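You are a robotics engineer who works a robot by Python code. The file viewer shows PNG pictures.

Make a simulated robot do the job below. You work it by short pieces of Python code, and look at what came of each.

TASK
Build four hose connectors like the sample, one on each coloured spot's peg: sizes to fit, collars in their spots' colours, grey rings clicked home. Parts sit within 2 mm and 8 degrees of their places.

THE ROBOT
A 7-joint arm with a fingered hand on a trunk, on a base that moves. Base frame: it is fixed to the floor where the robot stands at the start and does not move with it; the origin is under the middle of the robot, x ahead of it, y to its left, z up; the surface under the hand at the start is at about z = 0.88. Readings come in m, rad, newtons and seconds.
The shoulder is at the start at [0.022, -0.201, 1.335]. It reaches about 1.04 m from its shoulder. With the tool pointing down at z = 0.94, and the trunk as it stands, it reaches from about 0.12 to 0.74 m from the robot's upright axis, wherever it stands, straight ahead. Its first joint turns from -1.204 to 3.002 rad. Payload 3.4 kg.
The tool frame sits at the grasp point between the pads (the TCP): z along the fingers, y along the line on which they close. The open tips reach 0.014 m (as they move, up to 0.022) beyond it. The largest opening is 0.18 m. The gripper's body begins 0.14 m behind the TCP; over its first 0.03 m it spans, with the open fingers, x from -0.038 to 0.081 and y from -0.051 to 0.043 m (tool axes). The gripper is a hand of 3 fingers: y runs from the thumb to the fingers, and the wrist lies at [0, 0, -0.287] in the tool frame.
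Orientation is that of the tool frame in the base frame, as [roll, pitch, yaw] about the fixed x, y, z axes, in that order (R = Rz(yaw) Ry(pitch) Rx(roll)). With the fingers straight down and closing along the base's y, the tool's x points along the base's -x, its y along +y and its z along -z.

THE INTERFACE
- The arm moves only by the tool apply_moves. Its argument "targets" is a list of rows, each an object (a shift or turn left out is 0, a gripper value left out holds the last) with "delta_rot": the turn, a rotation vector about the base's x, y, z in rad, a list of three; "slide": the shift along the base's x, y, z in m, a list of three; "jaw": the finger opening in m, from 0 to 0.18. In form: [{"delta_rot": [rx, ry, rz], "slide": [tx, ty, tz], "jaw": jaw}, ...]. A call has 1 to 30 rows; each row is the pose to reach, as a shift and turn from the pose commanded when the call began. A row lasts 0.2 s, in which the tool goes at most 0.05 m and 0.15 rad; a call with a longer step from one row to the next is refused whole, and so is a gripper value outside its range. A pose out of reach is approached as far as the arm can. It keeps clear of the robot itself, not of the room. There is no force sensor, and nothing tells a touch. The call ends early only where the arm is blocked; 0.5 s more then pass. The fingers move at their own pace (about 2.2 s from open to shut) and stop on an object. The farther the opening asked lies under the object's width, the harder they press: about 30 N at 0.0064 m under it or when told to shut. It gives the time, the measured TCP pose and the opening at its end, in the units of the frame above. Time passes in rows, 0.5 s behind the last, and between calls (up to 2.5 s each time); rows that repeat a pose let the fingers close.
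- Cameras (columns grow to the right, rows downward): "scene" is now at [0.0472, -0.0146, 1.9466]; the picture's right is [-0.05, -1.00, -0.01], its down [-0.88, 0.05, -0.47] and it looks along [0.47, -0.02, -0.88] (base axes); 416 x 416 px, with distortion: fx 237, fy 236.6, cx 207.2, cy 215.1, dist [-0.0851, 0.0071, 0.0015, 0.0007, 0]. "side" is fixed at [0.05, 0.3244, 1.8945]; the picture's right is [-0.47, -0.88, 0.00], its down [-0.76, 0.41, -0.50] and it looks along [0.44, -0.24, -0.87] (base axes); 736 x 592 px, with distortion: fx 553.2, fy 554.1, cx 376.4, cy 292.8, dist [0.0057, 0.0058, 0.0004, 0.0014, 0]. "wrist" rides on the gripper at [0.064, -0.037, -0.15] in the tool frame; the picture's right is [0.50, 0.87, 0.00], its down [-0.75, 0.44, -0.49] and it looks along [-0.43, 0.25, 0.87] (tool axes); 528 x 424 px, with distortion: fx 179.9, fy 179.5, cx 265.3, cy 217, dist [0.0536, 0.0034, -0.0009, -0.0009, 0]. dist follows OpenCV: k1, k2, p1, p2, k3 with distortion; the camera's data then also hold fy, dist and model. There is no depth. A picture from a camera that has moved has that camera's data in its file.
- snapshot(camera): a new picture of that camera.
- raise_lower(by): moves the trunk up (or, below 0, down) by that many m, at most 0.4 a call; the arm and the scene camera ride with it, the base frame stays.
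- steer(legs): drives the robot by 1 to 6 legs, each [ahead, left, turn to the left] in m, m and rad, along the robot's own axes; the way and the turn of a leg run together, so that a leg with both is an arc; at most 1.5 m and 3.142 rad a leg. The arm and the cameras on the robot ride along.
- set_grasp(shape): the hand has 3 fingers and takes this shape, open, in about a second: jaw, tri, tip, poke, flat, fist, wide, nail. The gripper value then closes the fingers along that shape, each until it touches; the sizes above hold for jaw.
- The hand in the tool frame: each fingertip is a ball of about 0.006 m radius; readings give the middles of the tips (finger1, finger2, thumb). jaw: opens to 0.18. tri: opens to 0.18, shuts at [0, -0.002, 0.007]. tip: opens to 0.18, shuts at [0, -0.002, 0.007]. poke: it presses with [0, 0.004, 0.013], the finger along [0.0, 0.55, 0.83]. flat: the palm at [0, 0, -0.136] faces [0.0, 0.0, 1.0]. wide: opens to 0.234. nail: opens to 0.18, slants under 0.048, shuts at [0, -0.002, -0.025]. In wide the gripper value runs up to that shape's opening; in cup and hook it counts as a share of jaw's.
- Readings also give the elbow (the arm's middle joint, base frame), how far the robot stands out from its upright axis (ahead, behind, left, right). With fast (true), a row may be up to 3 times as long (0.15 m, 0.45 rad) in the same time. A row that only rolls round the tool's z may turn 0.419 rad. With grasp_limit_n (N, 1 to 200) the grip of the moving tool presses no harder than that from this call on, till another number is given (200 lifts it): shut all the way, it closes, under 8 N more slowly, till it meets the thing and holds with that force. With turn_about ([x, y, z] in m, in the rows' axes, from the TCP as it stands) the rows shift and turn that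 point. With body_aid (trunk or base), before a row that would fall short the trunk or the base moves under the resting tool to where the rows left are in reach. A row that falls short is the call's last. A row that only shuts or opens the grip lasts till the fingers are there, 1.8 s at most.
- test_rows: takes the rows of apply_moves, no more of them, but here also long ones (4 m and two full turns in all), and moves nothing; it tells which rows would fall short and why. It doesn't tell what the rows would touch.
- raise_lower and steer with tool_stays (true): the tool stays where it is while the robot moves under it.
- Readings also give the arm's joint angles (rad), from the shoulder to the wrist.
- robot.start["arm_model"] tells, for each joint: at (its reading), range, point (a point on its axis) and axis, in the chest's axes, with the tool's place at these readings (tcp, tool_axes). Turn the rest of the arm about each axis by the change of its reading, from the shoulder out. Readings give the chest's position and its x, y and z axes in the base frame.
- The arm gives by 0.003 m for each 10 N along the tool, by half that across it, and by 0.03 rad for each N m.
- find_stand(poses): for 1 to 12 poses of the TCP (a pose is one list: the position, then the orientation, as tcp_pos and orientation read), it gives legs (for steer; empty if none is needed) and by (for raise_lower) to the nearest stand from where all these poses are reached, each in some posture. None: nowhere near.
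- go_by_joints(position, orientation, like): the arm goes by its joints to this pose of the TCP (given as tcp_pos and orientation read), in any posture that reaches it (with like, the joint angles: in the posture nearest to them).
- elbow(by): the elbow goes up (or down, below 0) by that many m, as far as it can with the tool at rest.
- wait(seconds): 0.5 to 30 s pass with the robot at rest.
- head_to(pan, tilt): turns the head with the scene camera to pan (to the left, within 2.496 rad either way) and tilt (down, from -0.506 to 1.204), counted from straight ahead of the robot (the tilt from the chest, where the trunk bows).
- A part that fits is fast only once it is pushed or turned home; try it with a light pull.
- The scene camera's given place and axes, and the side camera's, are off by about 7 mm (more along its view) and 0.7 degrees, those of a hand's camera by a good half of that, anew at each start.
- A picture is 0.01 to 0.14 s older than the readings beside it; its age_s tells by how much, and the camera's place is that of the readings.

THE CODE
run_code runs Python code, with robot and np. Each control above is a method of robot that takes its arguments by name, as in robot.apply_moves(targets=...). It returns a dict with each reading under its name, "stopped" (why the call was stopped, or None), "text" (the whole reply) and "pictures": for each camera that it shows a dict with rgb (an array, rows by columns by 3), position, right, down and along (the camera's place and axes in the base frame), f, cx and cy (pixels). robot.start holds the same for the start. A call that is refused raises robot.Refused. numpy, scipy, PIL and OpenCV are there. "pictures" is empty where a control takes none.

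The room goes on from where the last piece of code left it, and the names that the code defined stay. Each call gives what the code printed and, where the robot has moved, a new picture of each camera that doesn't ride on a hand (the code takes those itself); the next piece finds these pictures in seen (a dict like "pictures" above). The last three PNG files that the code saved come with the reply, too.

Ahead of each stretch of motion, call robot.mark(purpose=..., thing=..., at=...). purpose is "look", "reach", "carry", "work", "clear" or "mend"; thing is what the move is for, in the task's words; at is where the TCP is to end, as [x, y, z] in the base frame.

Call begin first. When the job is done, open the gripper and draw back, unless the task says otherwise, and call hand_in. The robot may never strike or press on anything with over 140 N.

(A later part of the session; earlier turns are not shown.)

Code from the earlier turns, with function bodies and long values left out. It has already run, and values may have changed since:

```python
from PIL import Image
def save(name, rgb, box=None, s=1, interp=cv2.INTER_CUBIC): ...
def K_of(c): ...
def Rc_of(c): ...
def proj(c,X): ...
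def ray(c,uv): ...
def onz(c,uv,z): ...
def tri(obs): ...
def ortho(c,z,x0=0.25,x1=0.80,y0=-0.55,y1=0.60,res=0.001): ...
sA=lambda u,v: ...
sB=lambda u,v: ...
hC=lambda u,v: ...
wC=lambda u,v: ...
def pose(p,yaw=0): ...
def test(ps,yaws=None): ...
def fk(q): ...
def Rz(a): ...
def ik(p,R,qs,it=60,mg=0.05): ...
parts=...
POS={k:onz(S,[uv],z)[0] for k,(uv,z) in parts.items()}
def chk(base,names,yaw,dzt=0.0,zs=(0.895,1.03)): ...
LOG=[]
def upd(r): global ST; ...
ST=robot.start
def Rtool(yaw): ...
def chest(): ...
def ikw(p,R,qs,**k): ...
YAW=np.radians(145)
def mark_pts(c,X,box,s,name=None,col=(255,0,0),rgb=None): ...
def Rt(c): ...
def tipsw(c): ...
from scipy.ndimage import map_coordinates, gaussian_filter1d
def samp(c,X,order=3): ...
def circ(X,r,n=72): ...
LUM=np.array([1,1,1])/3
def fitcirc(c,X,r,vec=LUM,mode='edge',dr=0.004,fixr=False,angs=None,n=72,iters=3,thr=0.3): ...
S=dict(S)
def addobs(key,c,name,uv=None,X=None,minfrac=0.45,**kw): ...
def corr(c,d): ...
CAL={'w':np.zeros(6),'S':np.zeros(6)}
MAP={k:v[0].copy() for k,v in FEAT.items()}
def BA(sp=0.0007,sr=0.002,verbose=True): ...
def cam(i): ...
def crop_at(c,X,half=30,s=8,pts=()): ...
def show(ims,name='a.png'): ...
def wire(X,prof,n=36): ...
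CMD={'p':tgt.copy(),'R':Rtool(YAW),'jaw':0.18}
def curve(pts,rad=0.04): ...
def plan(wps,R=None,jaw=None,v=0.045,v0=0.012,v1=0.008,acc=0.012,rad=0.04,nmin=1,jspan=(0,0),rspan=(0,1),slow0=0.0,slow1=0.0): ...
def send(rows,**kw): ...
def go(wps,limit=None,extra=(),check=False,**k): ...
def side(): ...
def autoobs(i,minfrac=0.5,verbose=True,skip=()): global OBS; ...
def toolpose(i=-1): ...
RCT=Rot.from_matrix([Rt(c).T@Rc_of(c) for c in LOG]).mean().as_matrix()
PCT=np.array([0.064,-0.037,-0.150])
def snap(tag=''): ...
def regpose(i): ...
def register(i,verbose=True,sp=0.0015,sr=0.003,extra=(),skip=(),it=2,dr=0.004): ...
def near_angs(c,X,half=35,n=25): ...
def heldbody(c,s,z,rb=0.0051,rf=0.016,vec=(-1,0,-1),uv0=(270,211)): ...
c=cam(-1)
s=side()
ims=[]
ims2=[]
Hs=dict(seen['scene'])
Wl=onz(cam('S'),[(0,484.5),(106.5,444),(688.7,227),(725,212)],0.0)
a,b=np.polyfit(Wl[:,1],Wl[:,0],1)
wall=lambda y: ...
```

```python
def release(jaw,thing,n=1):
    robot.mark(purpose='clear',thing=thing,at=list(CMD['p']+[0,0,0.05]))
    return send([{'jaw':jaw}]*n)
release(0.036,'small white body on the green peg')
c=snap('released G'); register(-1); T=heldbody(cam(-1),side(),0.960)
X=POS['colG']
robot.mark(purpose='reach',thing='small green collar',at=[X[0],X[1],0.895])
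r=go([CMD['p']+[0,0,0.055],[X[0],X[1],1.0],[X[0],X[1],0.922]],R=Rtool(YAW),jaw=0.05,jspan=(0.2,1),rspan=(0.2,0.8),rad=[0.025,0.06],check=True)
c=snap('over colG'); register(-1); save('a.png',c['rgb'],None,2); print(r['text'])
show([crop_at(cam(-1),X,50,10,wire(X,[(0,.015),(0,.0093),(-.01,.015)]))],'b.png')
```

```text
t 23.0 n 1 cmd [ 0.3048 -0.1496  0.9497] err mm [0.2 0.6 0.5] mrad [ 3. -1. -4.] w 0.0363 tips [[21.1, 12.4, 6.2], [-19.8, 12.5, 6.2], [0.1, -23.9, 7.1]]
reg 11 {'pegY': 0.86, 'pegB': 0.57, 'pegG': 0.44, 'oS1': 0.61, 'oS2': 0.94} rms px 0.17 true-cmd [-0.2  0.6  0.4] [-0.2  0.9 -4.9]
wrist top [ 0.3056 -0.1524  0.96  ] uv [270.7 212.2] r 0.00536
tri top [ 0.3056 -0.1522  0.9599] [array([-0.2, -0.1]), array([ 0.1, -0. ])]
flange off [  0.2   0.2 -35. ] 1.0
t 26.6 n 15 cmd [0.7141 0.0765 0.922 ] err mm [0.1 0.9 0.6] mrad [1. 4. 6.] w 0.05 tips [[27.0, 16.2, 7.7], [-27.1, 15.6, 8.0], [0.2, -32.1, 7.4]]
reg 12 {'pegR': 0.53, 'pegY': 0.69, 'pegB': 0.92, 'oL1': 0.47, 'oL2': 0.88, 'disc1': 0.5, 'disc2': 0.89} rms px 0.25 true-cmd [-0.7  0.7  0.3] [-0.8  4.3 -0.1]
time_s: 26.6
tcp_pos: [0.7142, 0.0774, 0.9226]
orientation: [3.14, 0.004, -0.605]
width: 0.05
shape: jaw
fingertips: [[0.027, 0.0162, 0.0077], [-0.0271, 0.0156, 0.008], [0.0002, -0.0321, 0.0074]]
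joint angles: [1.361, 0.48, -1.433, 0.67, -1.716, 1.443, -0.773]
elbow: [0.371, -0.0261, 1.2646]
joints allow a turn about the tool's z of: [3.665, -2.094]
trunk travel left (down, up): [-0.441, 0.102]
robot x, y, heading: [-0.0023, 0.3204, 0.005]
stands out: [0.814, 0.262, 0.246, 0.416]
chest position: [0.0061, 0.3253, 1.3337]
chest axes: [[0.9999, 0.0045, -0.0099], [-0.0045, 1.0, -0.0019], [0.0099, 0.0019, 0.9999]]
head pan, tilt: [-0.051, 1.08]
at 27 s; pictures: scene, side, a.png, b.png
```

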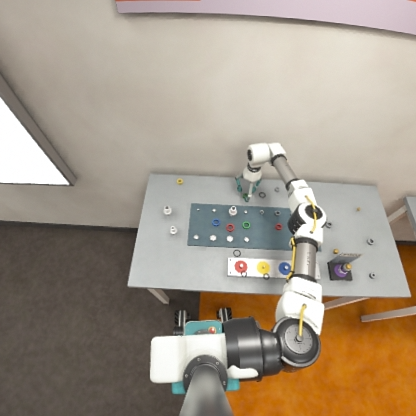

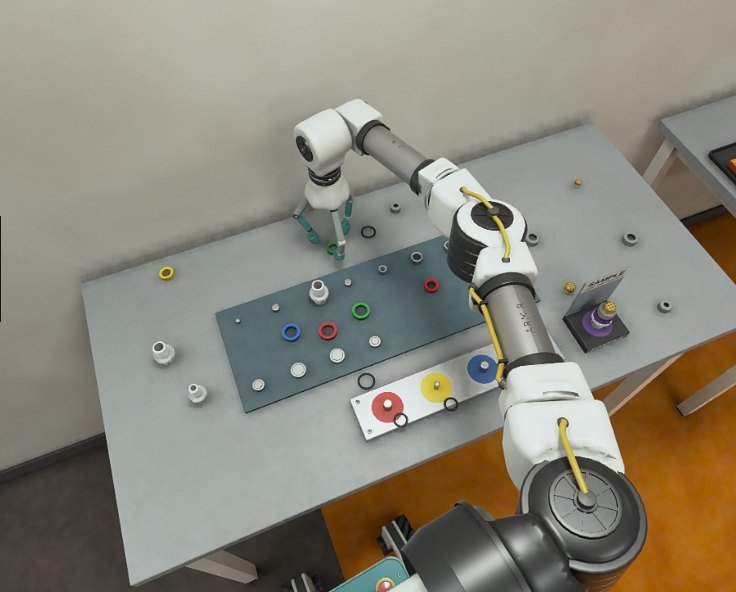

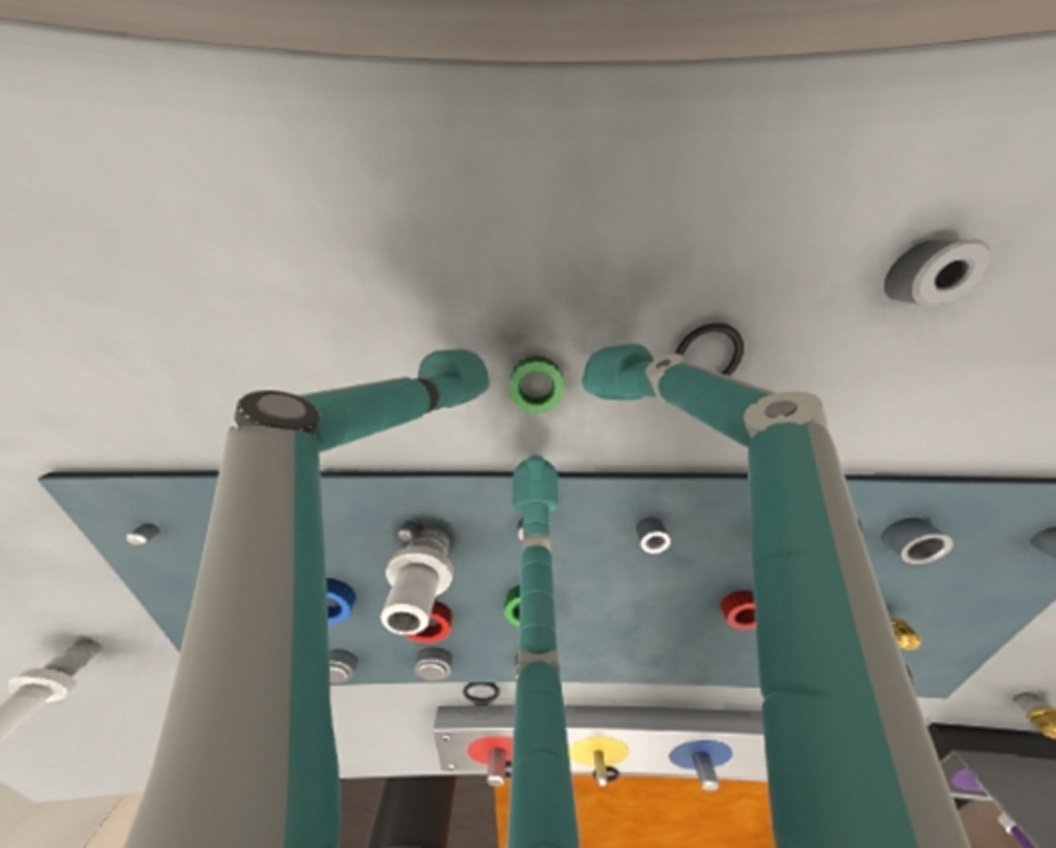

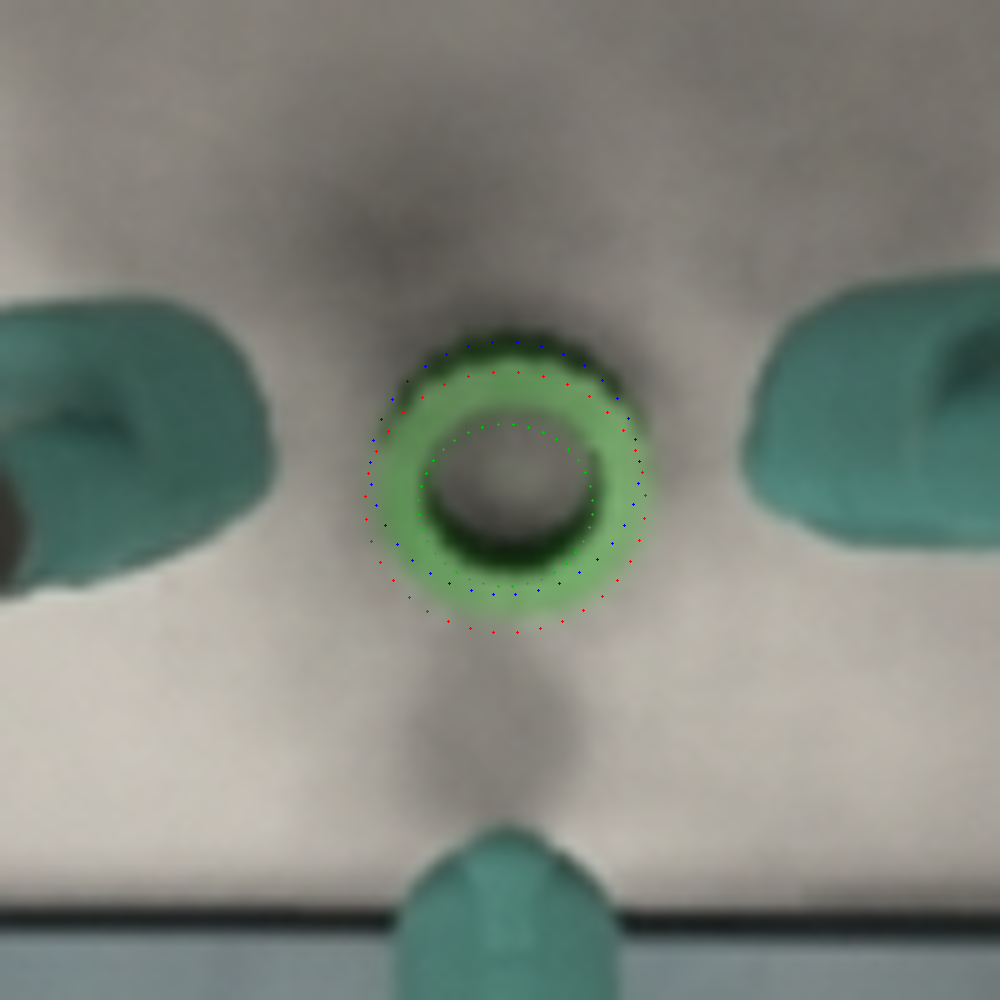

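```python
def camtool():
    c=dict(LOG[0]); c['position']=PCT.copy(); c['right'],c['down'],c['along']=RCT.T; c.pop('lin',None); return corr(c,CAL['w'])
CT=camtool(); print(CT['position'].round(4))
def teal(rgb): 
    r=rgb.astype(float); return (r[...,1]+r[...,2])/2-r[...,0]
for i in (0,1,2,4,5,11,12):
    c=LOG[i]; t=c['tips'][1]; u,v=proj(CT,t)[0]
    g_=teal(c['rgb'])/ (c['rgb'].astype(float).mean(2)+20)
    vs=np.arange(v-10,v+4,0.05); best=[]
    for du in (-1,-0.5,0,0.5,1):
        pr=map_coordinates(c['rgb'][:,:,0].astype(float),[vs,np.full_like(vs,u+du)],order=3); pt=map_coordinates(teal(c['rgb']),[vs,np.full_like(vs,u+du)],order=3)
        best.append(vs[np.argmax(np.gradient(pt))])
    va=np.median(best); d=ray(CT,[(u,va)])[0]; w_=t-CT['position']; dist=np.linalg.norm(w_-d*(w_@d))
    print(i,t,'centre px',round(u,1),round(v,1),'apex',round(va,1),'dist mm',round(dist*1000,1),'view angle',round(np.degrees(np.arccos(d[2])),1))
ims=[]
for i in (1,12):
    c=dict(CT); c['rgb']=LOG[i]['rgb']
    row=[]
    for t in LOG[i]['tips']:
        d=t-CT['position']; d/=np.linalg.norm(d); e1=np.cross(d,[0,0,1.]); e1/=np.linalg.norm(e1); e2=np.cross(d,e1); a_=np.linspace(0,2*np.pi,30)[:,None]
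        row.append(crop_at(c,t,20,12,[t+0.006*(e1*np.cos(a_)+e2*np.sin(a_))]))
    ims.append(np.hstack(row))
Image.fromarray(np.vstack(ims)).save('a.png')
```

```text
[ 0.0639 -0.0381 -0.1493]
0 [-0.0832  0.0473  0.0073] centre px 266.1 276.4 apex 273.0 dist mm 3.9 view angle 46.4
1 [-0.0832  0.0473  0.0073] centre px 266.1 276.4 apex 273.4 dist mm 3.5 view angle 46.5
2 [-0.0832  0.0473  0.0073] centre px 266.1 276.4 apex 272.7 dist mm 4.3 view angle 46.3
4 [-0.0229  0.0141  0.0065] centre px 267.4 229.2 apex 224.9 dist mm 4.4 view angle 31.7
5 [-0.0249  0.0141  0.0068] centre px 266.4 230.4 apex 225.4 dist mm 5.1 view angle 31.9
11 [-0.0198  0.0125  0.0062] centre px 267.6 226.4 apex 221.8 dist mm 4.7 view angle 30.7
12 [-0.0271  0.0156  0.008 ] centre px 266.6 231.9 apex 227.7 dist mm 4.4 view angle 32.6
at 27 s; pictures: a.png
```

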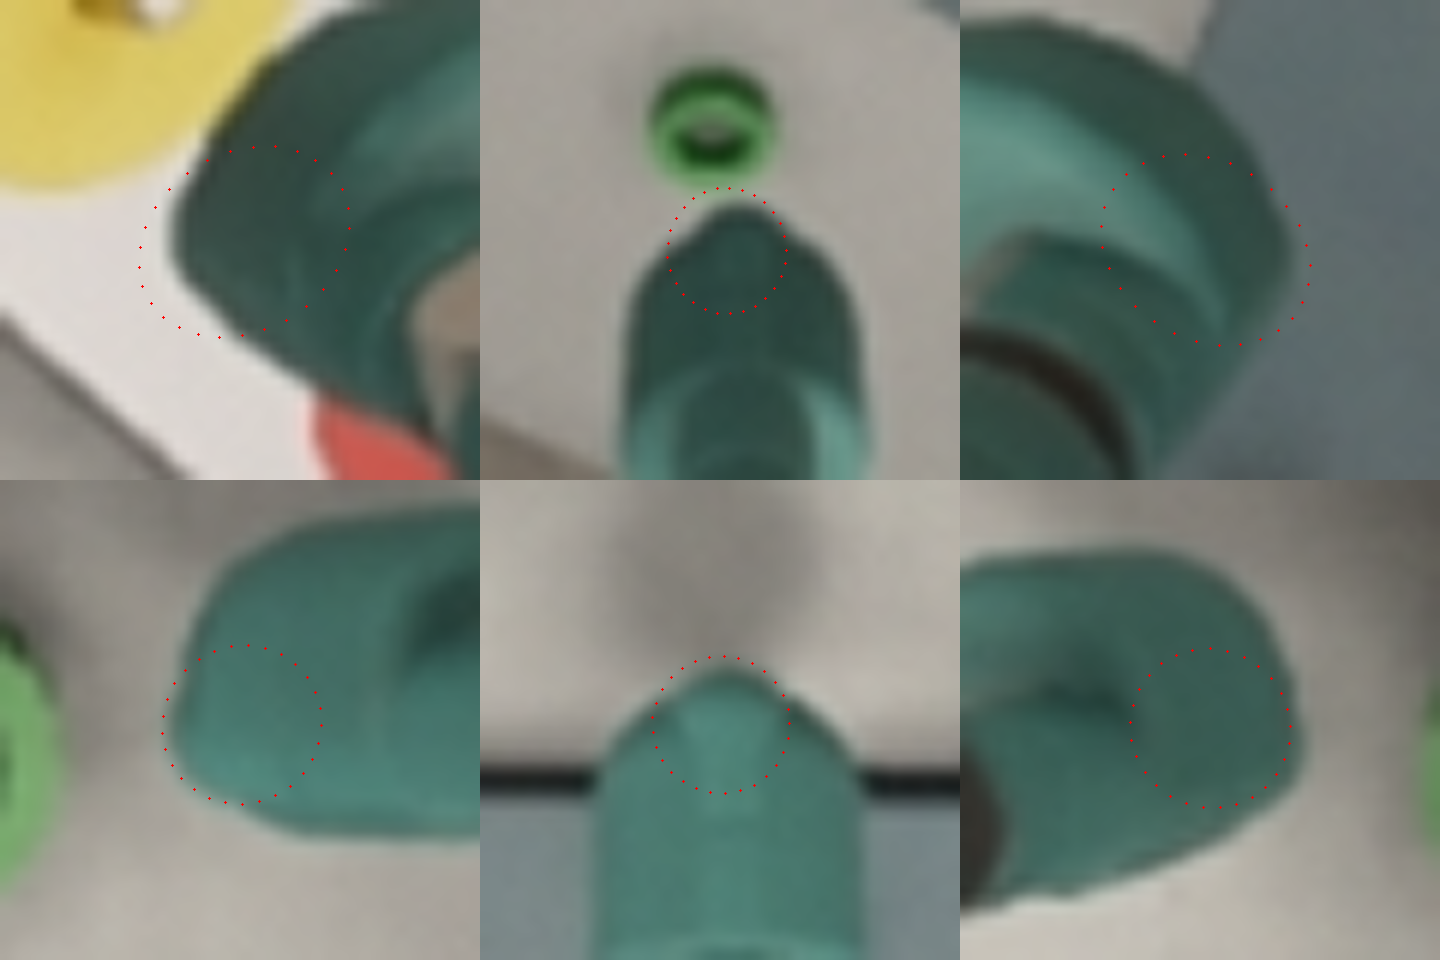

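```python
DZ=0.0026
CAL['w'][:3]+=RCT.T@np.array([0,0,DZ]); CAL['S'][:3]+=Rc_of(S).T@np.array([0,0,-DZ])
for k in MAP: MAP[k]=MAP[k]-[0,0,DZ]
CT=camtool(); TAB=0.8787; BRD=MAP['pegG'][2]; MAT=MAP['mNR'][2]; print(BRD,MAT)
register(12); c=cam(12)
GV=np.array([-.5,1,-.5])
oo=fitcirc(c,[0.7157,0.0757,TAB+0.009],0.015,-(GV+LUM*0.3),dr=0.002); oi=fitcirc(c,[0.7157,0.0757,TAB+0.009],0.0093,GV+LUM*0.3,dr=0.002)
s=side(); os_=fitcirc(cam('S'),oi['X'],0.0093,GV+LUM*.3,dr=0.003)
for o in (oo,oi,os_): print(o['X'].round(4),round(o['r'],4),o['frac'])
print(tri([(c,oi['uv']),(cam('S'),os_['uv'])]))
def aim(X,z,i=-1):
    """command that brings the tool's axis over X at height z, from the registered pose of picture i"""
    if i<0: i+=len(LOG)
    p,R=regpose(i); ax=R[:,2]; 
    e=p-LOG[i]['cp']
    return np.array([X[0]-e[0],X[1]-e[1],z-e[2]*0.5])
X=(oo['X']+oi['X'])/2; t=aim(X,TAB+0.0138); print(t)
r=go([[t[0],t[1],0.91],t],v=0.015,v1=0.004,acc=0.005,rad=0.005,jaw=0.042)
c=snap('at colG'); register(-1); c=cam(-1)
oi=fitcirc(c,X,0.0093,GV+LUM*0.3,dr=0.002); print(oi['X'],oi['r'],oi['uv'],regpose(len(LOG)-1)[0])
show([crop_at(c,X,50,10)],'b.png')
```

```text
0.8995163024780567 0.8857417431465258
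reg 12 {'pegR': 0.53, 'pegY': 0.69, 'pegB': 0.92, 'oL1': 0.47, 'oL2': 0.88, 'oS2': 0.64, 'disc1': 0.5, 'disc2': 0.89} rms px 0.29 true-cmd [-0.7  0.9  0.7] [-1.4  2.9  0.8]
[0.715  0.0757 0.8877] 0.0148 0.9583333333333334
[0.7151 0.0758 0.8877] 0.0096 1.0
[0.7162 0.0762 0.8877] 0.0089 1.0
(array([0.71555025, 0.07611345, 0.8885837 ]), [array([-0.3, -0.1]), array([ 0.1, -0. ])])
[0.71574641 0.07482896 0.89213554]
t 27.5 n 3 cmd [0.7157 0.0748 0.8921] err mm [0.5 2.1 2. ] mrad [2. 6. 4.] w 0.0411 tips [[22.9, 12.6, 7.7], [-23.1, 13.1, 8.0], [0.2, -27.3, 6.7]]
reg 13 {'pegR': 0.5, 'pegY': 0.67, 'pegB': 0.9, 'oL1': 0.4, 'oL2': 0.76, 'disc2': 0.65} rms px 0.27 true-cmd [0.1 2.1 1.7] [-0.8  4.  -1.1]
[0.71473044 0.07580616 0.8877    ] 0.009388635446739624 [267.96620913 207.8941159 ] [0.7158183  0.07692674 0.89380667]
at 28 s; pictures: scene, side, b.png
```

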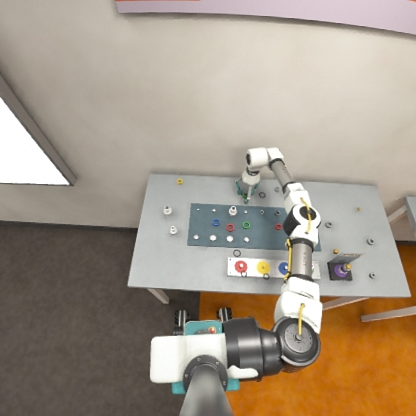

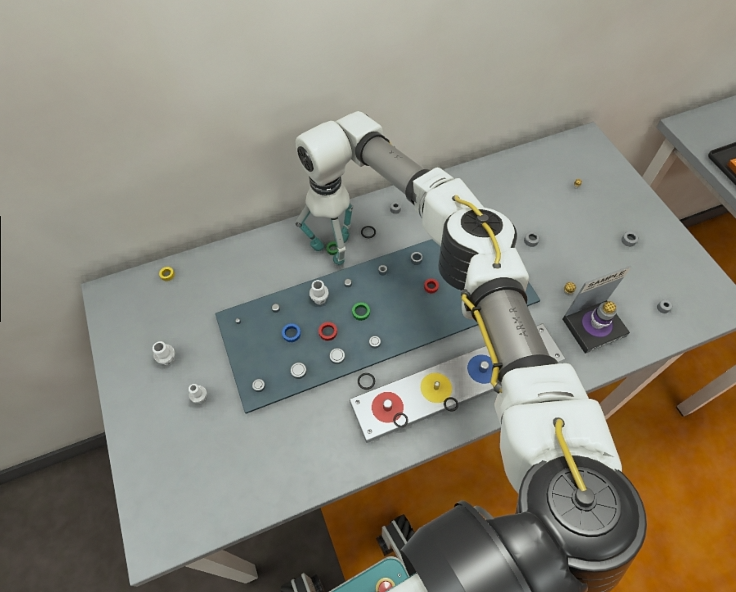

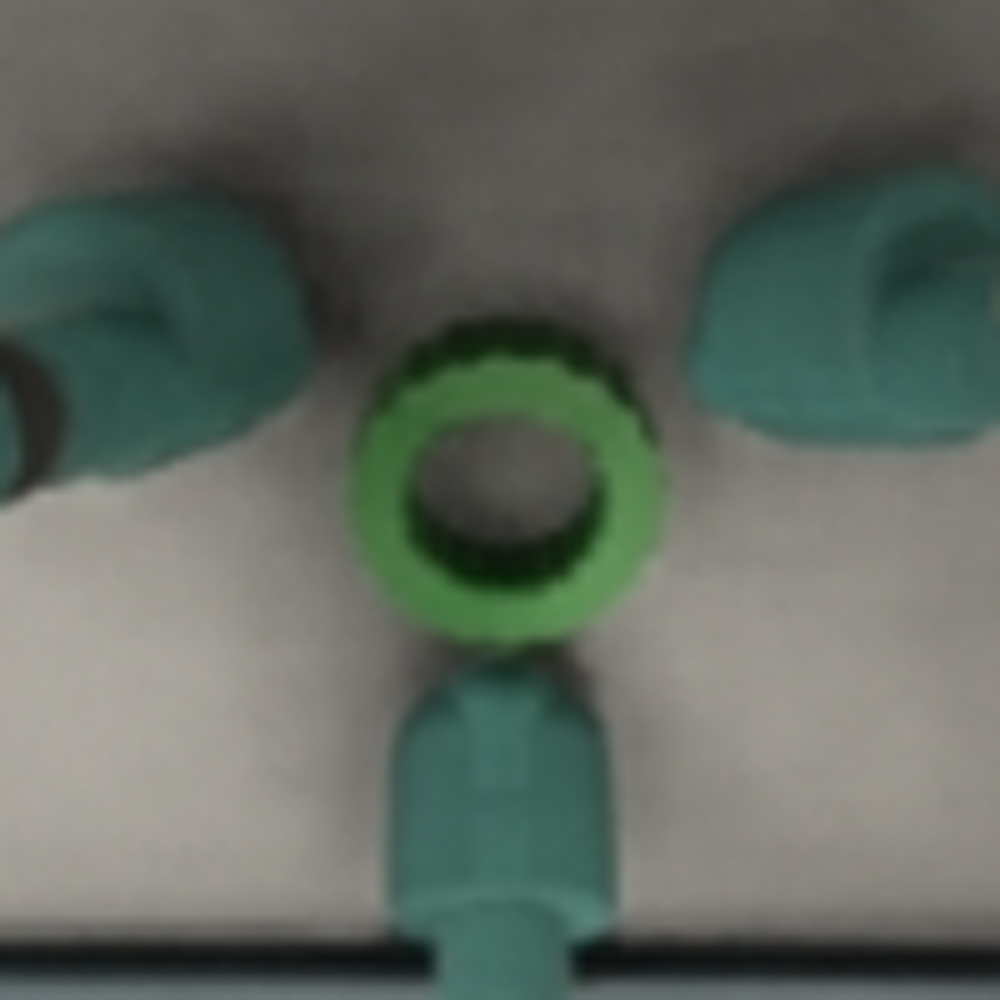

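```python
r=send([{'slide':[-0.0008,-0.0006,0.0003],'jaw':0.038},{'slide':[-0.0008,-0.0006,0.0003],'jaw':0.0}],grasp_limit_n=10)
c=snap('closed colG'); register(-1); c=cam(-1)
oi=fitcirc(c,X,0.0093,GV+LUM*0.3,dr=0.003); print(oi['X'],oi['r'],oi['uv'],regpose(len(LOG)-1)[0])
def tipcentre(t=None):
    t=np.array(ST['fingertips'] if t is None else t); A=2*(t[1:,:2]-t[0,:2]); b=(t[1:,:2]**2).sum(1)-(t[0,:2]**2).sum()
    c_=np.linalg.solve(A,b); return np.r_[c_,t[:,2].mean()],np.linalg.norm(t[0,:2]-c_)
print(tipcentre())
show([crop_at(c,X,50,10)],'b.png')
```

```text
t 28.5 n 2 cmd [0.7149 0.0742 0.8924] err mm [1.3 1.2 0.2] mrad [1. 4. 4.] w 0.034 tips [[15.5, 9.3, 4.9], [-15.8, 9.1, 4.2], [-0.3, -19.4, 6.4]]
reg 14 {'pegR': 0.5, 'pegY': 0.67, 'pegB': 0.89, 'oL1': 0.47, 'oL2': 0.78, 'oS2': 0.65, 'disc2': 0.6} rms px 0.29 true-cmd [0.2 2.  0.2] [-1.4  1.5  1.3]
[0.71515172 0.07609594 0.8877    ] 0.009561446741665246 [266.81376795 207.46801348] [0.71511577 0.07621338 0.89266633]
(array([-8.59827962e-05, -8.18692398e-04,  5.16666667e-03]), np.float64(0.01858254007305158))
at 29 s; pictures: scene, side, b.png
```

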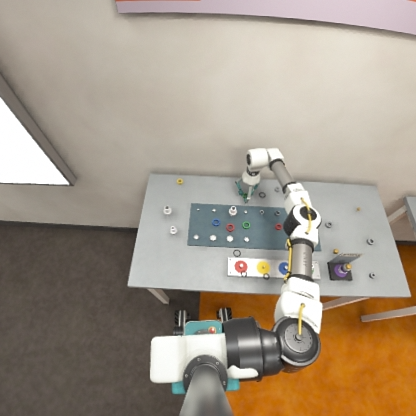

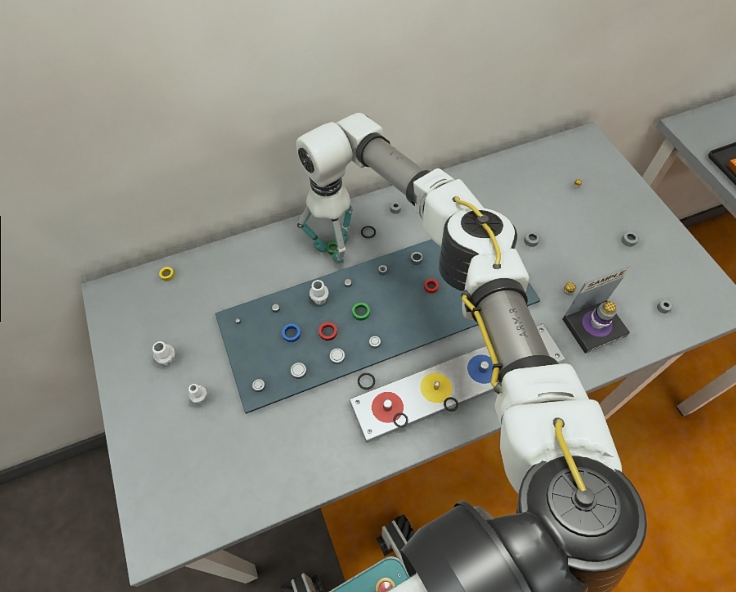

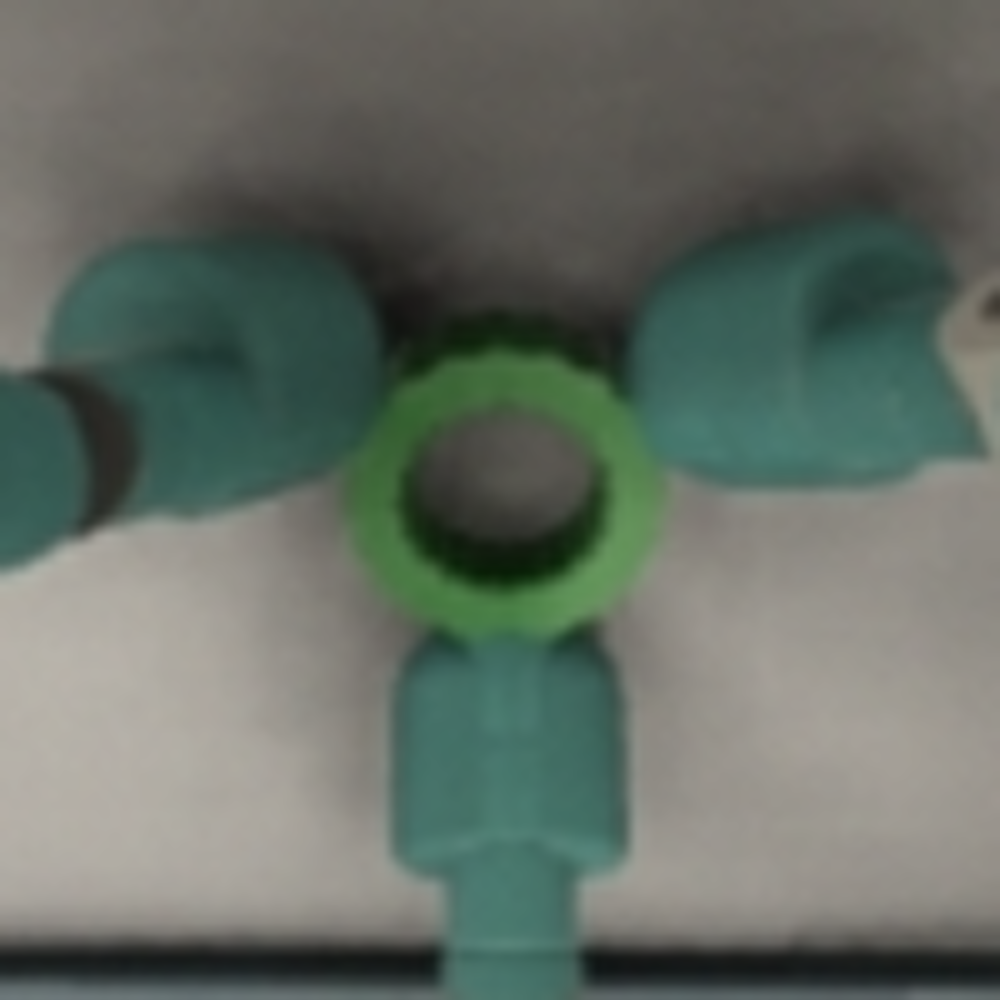

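```python
robot.mark(purpose='carry',thing='green collar onto the green spot\'s body',at=[0.3056,-0.1523,0.946])
r=send([{'slide':[0,0,0.005]},{'slide':[0,0,0.015]}])
c=snap('lift colG'); register(-1); c=cam(-1)
oi=fitcirc(c,X+[0,0,0.015],0.0093,GV+LUM*0.3,dr=0.003); print(oi['X'],oi['r'],oi['uv'],regpose(len(LOG)-1)[0])
print(tipcentre()); s=side()
show([crop_at(c,X+[0,0,0.015],40,10),crop_at(s,X+[0,0,0.015],20,20)],'b.png')
```

```text
t 30.1 n 2 cmd [0.7149 0.0742 0.9074] err mm [ 0.5  0.3 -0.8] mrad [1. 4. 4.] w 0.0335 tips [[16.3, 8.6, 5.6], [-15.8, 9.1, 4.2], [-0.3, -19.4, 6.4]]
reg 15 {'pegR': 0.49, 'pegY': 0.67, 'pegB': 0.89, 'oL1': 0.57, 'oL2': 0.68, 'oS2': 0.65, 'disc2': 0.69} rms px 0.29 true-cmd [-0.5  0.7 -0.8] [-1.   1.9  0.9]
[0.71508877 0.07485532 0.9027    ] 0.009521725085008901 [266.7642113  207.35825198] [0.7144225  0.07496995 0.90661928]
(array([ 0.00010098, -0.00071701,  0.0054    ]), np.float64(0.01868729225405801))
at 30 s; pictures: scene, side, b.png
```

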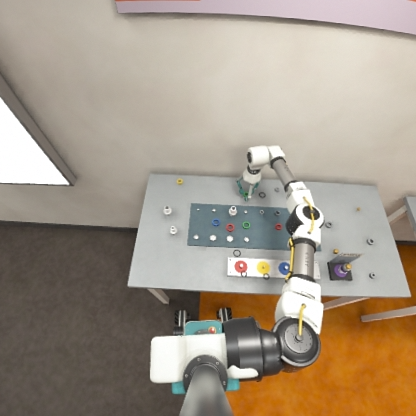

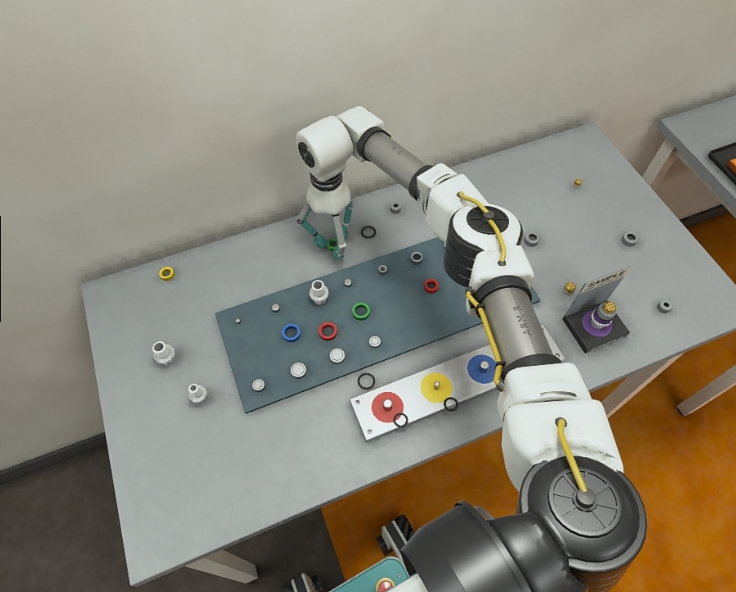

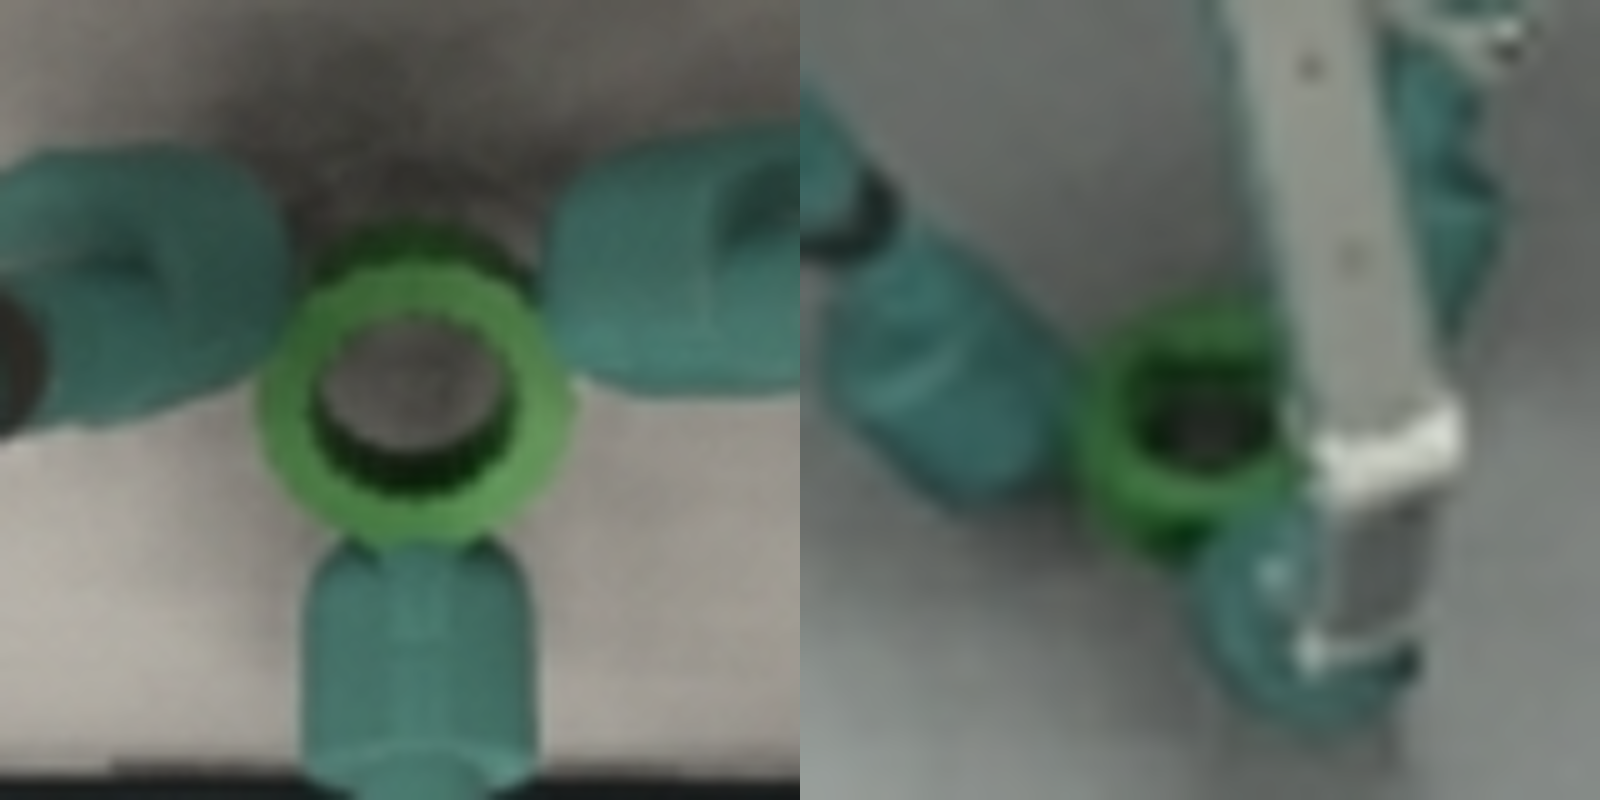

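```python
BT={'G':np.array([0.3056,-0.1523,0.9573])}
b=BT['G']
r=go([CMD['p']+[0,0,0.09],[b[0],b[1],1.005],[b[0],b[1],0.976]],rad=[0.07,0.025],v0=0.015,check=True)
c=snap('colG over G'); register(-1); c=cam(-1); p,R=regpose(len(LOG)-1)
oi=fitcirc(c,p-[0,0,0.0045],0.0093,GV+LUM*0.1,dr=0.002); oo=fitcirc(c,p-[0,0,0.0045],0.0148,-(GV+LUM*0.1),dr=0.002)
for o in (oi,oo): print(o['X'].round(4),round(o['r'],4),o['uv'].round(1),o['frac'])
print(tipcentre()); s=side()
ww=wire(b,[(0,.0085),(0,.0051)])+[circ(oi['X'],.0095,36)]
show([crop_at(c,p-[0,0,.01],30,14,ww),crop_at(s,p-[0,0,.015],20,21,ww)],'b.png')
```

```text
t 34.3 n 15 cmd [ 0.3056 -0.1523  0.976 ] err mm [ 0.4 -0.1  0.7] mrad [4. 5. 4.] w 0.0313 tips [[15.8, 9.2, 5.6], [-15.4, 9.3, 5.6], [-0.4, -19.0, 6.2]]
reg 16 {'pegR': 0.49, 'pegY': 0.9, 'pegB': 0.67, 'pegG': 0.49, 'oS1': 1.0, 'oS2': 0.76} rms px 0.19 true-cmd [0.2 1.1 0.5] [0.7 6.8 2.9]
[ 0.3062 -0.152   0.972 ] 0.0092 [267.5 207.3] 0.7916666666666666
[ 0.3065 -0.1519  0.972 ] 0.0142 [267.4 206.9] 0.5555555555555556
(array([ 0.00016851, -0.0005734 ,  0.0058    ]), np.float64(0.018435366006788988))
at 34 s; pictures: scene, side, b.png
```

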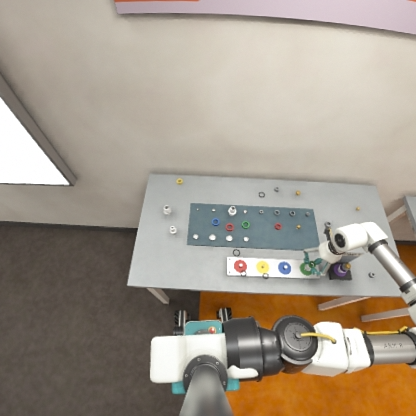

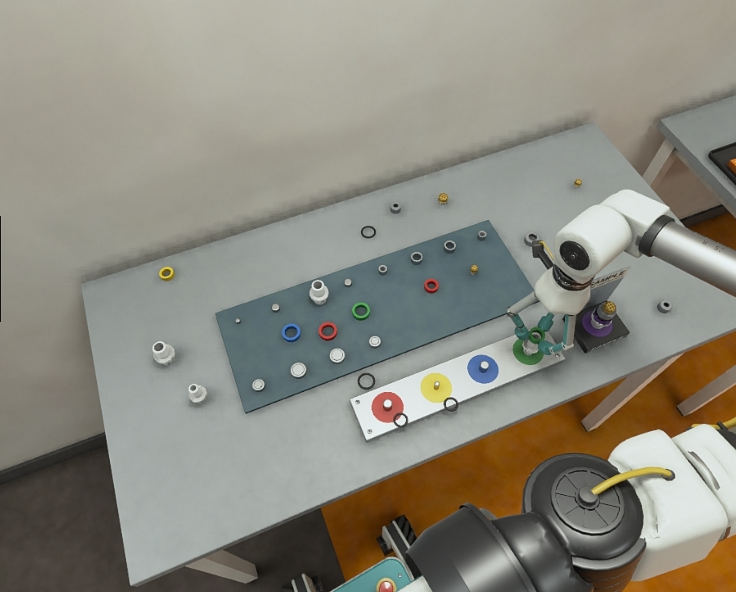

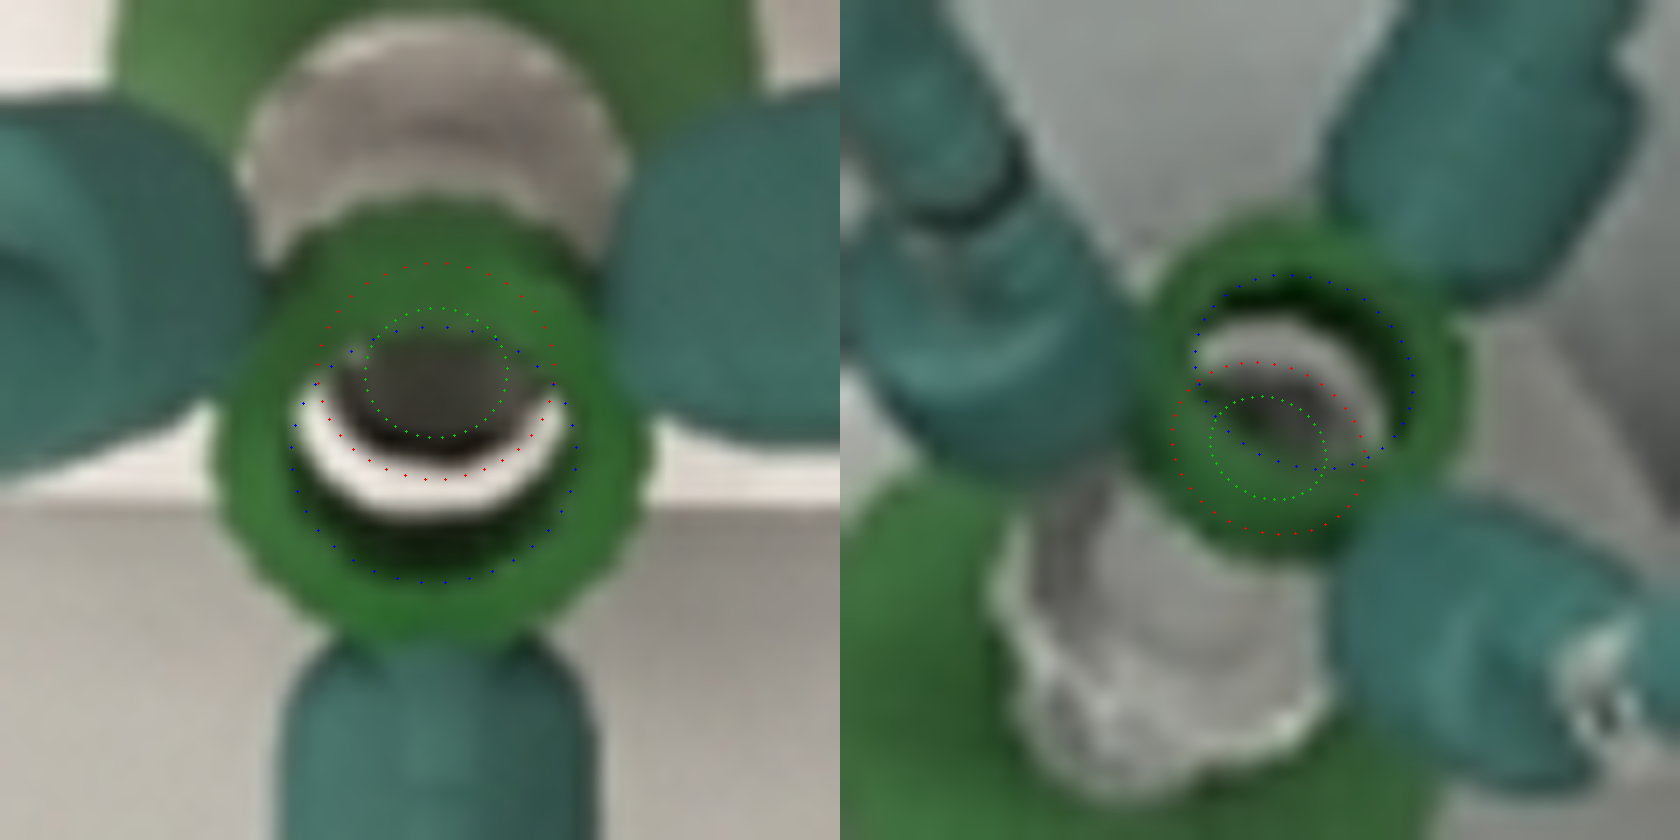

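```python
def insert(dxy,dz,first=0.002,slow=0.004,nslow=3,fast=0.009,R=None):
    """shift sideways while starting down, enter slowly, then go on down by dz in all"""
    zs=[first]
    for k in range(nslow):
        if zs[-1]+slow<dz-0.001: zs.append(zs[-1]+slow)
    rem=dz-zs[-1]
    if rem>0.006:
        n=int(np.ceil((rem-0.003)/fast)); zs+=list(zs[-1]+(rem-0.003)*np.arange(1,n+1)/n)
    if dz-zs[-1]>1e-5: zs.append(dz)
    rv=[0,0,0] if R is None else list(map(float,R))
    return send([{'slide':[float(dxy[0]),float(dxy[1]),-float(z)],'delta_rot':rv} for z in zs])
r=insert((-0.0005,-0.0005),0.976-0.9428,first=0.001,slow=0.0035)
c=snap('colG down'); register(-1); c=cam(-1); p,R=regpose(len(LOG)-1)
oi=fitcirc(c,p-[0,0,0.0045],0.0148,-(GV+LUM*0.1),dr=0.002); print(oi['X'].round(4),oi['r'],oi['uv'])
s=side(); o=fitcirc(c,b,0.0051,LUM,dr=0.002); print('body',o['X'].round(4))
ww=wire(b,[(0,.0085),(-0.019,.0148),(-0.028,.016)])
show([crop_at(c,p-[0,0,.0],30,14,ww),crop_at(s,p-[0,0,.005],20,21,ww)],'b.png')
```

```text
t 36.2 n 8 cmd [ 0.3051 -0.1528  0.9428] err mm [0.7 0.5 1.1] mrad [4. 5. 4.] w 0.0313 tips [[16.3, 8.7, 5.7], [-15.4, 9.3, 5.6], [-0.1, -20.5, 5.9]]
reg 17 {'pegY': 0.79, 'pegB': 0.57, 'pegG': 0.42, 'oS1': 0.54, 'oS2': 1.0} rms px 0.16 true-cmd [0.9 1.5 1.3] [0.2 6.1 2. ]
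[ 0.3054 -0.152   0.9396] 0.015624567987183686 [267.45720508 208.26222631]
body [ 0.3063 -0.1522  0.9573]
at 36 s; pictures: scene, side, b.png
```

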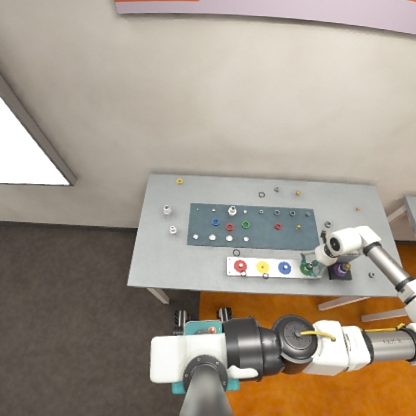

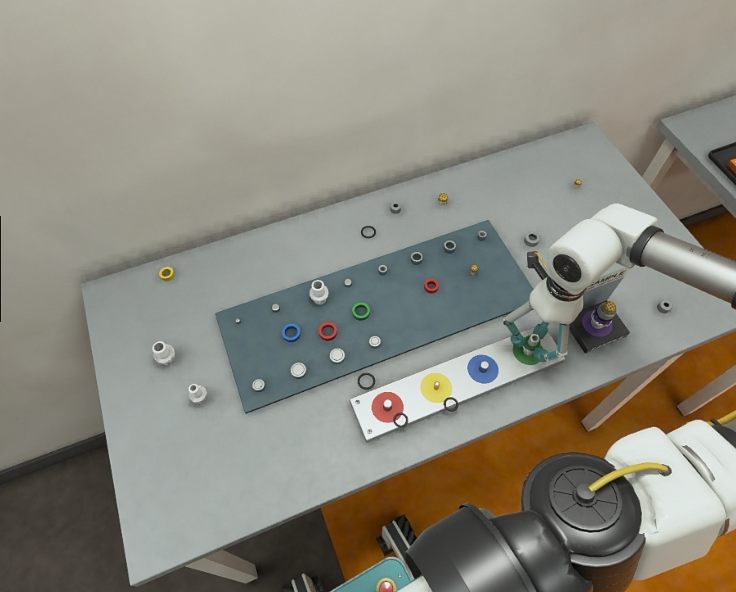

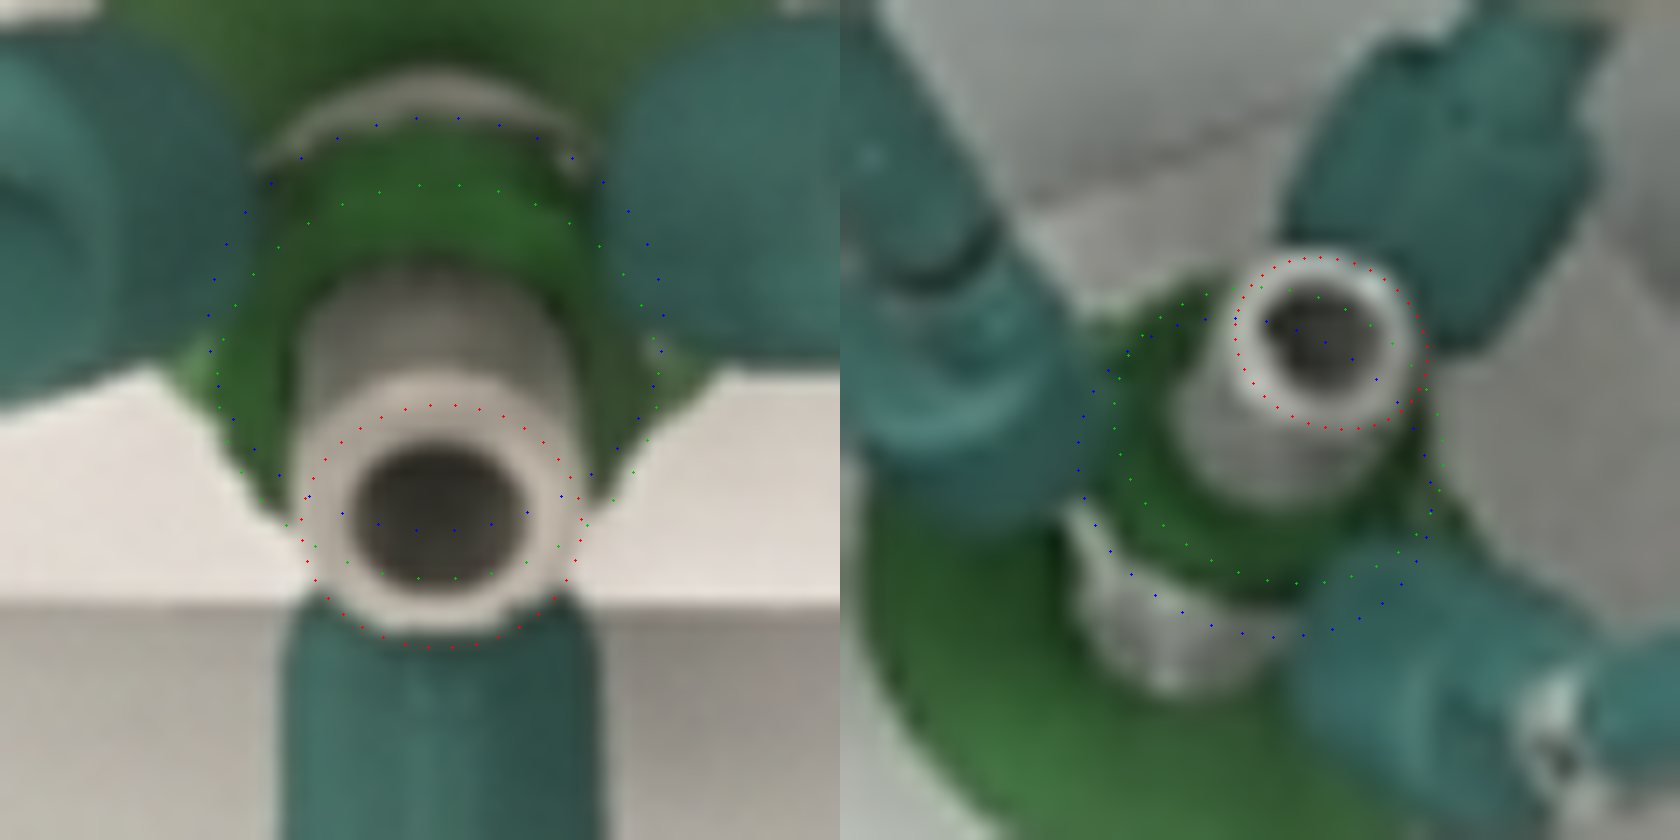

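```python
release(0.042,'green collar on its body')
c=snap('colG released'); register(-1); i1=len(LOG)-1
X=MAP['oS2']
robot.mark(purpose='reach',thing='small black O-ring at the board edge',at=[X[0],X[1],0.90])
r=go([CMD['p']+[0,0,0.06],[X[0]+0.01,X[1]-0.03,1.005],[X[0],X[1],0.985]],rad=[0.03,0.03],check=True)
r=upd(robot.set_grasp(shape='nail')); print(r['text']); CMD['jaw']=0.18
c=snap('nail open'); register(-1); save('a.png',c['rgb'],None,2)
ww=wire(b,[(0,.0085),(-0.019,.0148),(-0.028,.0148),(-0.028,.016)])
s=side()
show([crop_at(cam(i1),b-[0,0,.02],30,10,ww),crop_at(cam(-1),b-[0,0,.02],30,10,ww),crop_at(s,b-[0,0,.02],20,15,ww)],'b.png')
```

```text
t 37.7 n 1 cmd [ 0.3051 -0.1528  0.9428] err mm [0.6 0.  1. ] mrad [4. 5. 4.] w 0.0412 tips [[23.3, 12.7, 6.4], [-23.0, 12.5, 8.3], [0.5, -26.3, 6.9]]
reg 18 {'pegY': 0.83, 'pegB': 0.51, 'pegG': 0.42, 'oS1': 0.53, 'oS2': 0.97} rms px 0.18 true-cmd [0.8 1.1 1. ] [0.1 5.3 1.9]
t 39.8 n 8 cmd [0.2837 0.0394 0.985 ] err mm [ 0.6  0.6 -1.4] mrad [-0. -1.  1.] w 0.0415 tips [[23.3, 12.7, 6.4], [-23.0, 12.5, 8.3], [0.5, -26.3, 6.9]]
time_s: 40.7
tcp_pos: [0.2845, 0.0404, 0.9838]
orientation: [-3.141, 0.001, -0.61]
width: 0.1784
shape: nail
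fingertips: [[0.083, 0.0478, 0.0068], [-0.0829, 0.0479, 0.0068], [0.0001, -0.0952, 0.0064]]
joint angles: [1.316, 1.475, -1.503, 2.36, -1.724, 1.452, -0.063]
elbow: [0.0918, -0.2578, 1.316]
trunk travel left (down, up): [-0.441, 0.102]
robot x, y, heading: [-0.0023, 0.3204, 0.004]
stands out: [0.387, 0.263, 0.246, 0.653]
chest position: [0.0039, 0.3228, 1.3346]
chest axes: [[1.0, 0.0044, -0.0074], [-0.0044, 1.0, -0.0004], [0.0074, 0.0004, 1.0]]
head pan, tilt: [-0.051, 1.08]
reg 19 {'pegR': 0.69, 'pegY': 0.62, 'pegB': 0.74, 'pegG': 0.43, 'oL2': 0.85, 'oS1': 0.76, 'oS2': 0.9} rms px 0.32 true-cmd [-0.1  0.5  0.4] [ 2.8 -1.6 -0.4]
at 41 s; pictures: scene, side, a.png, b.png
```

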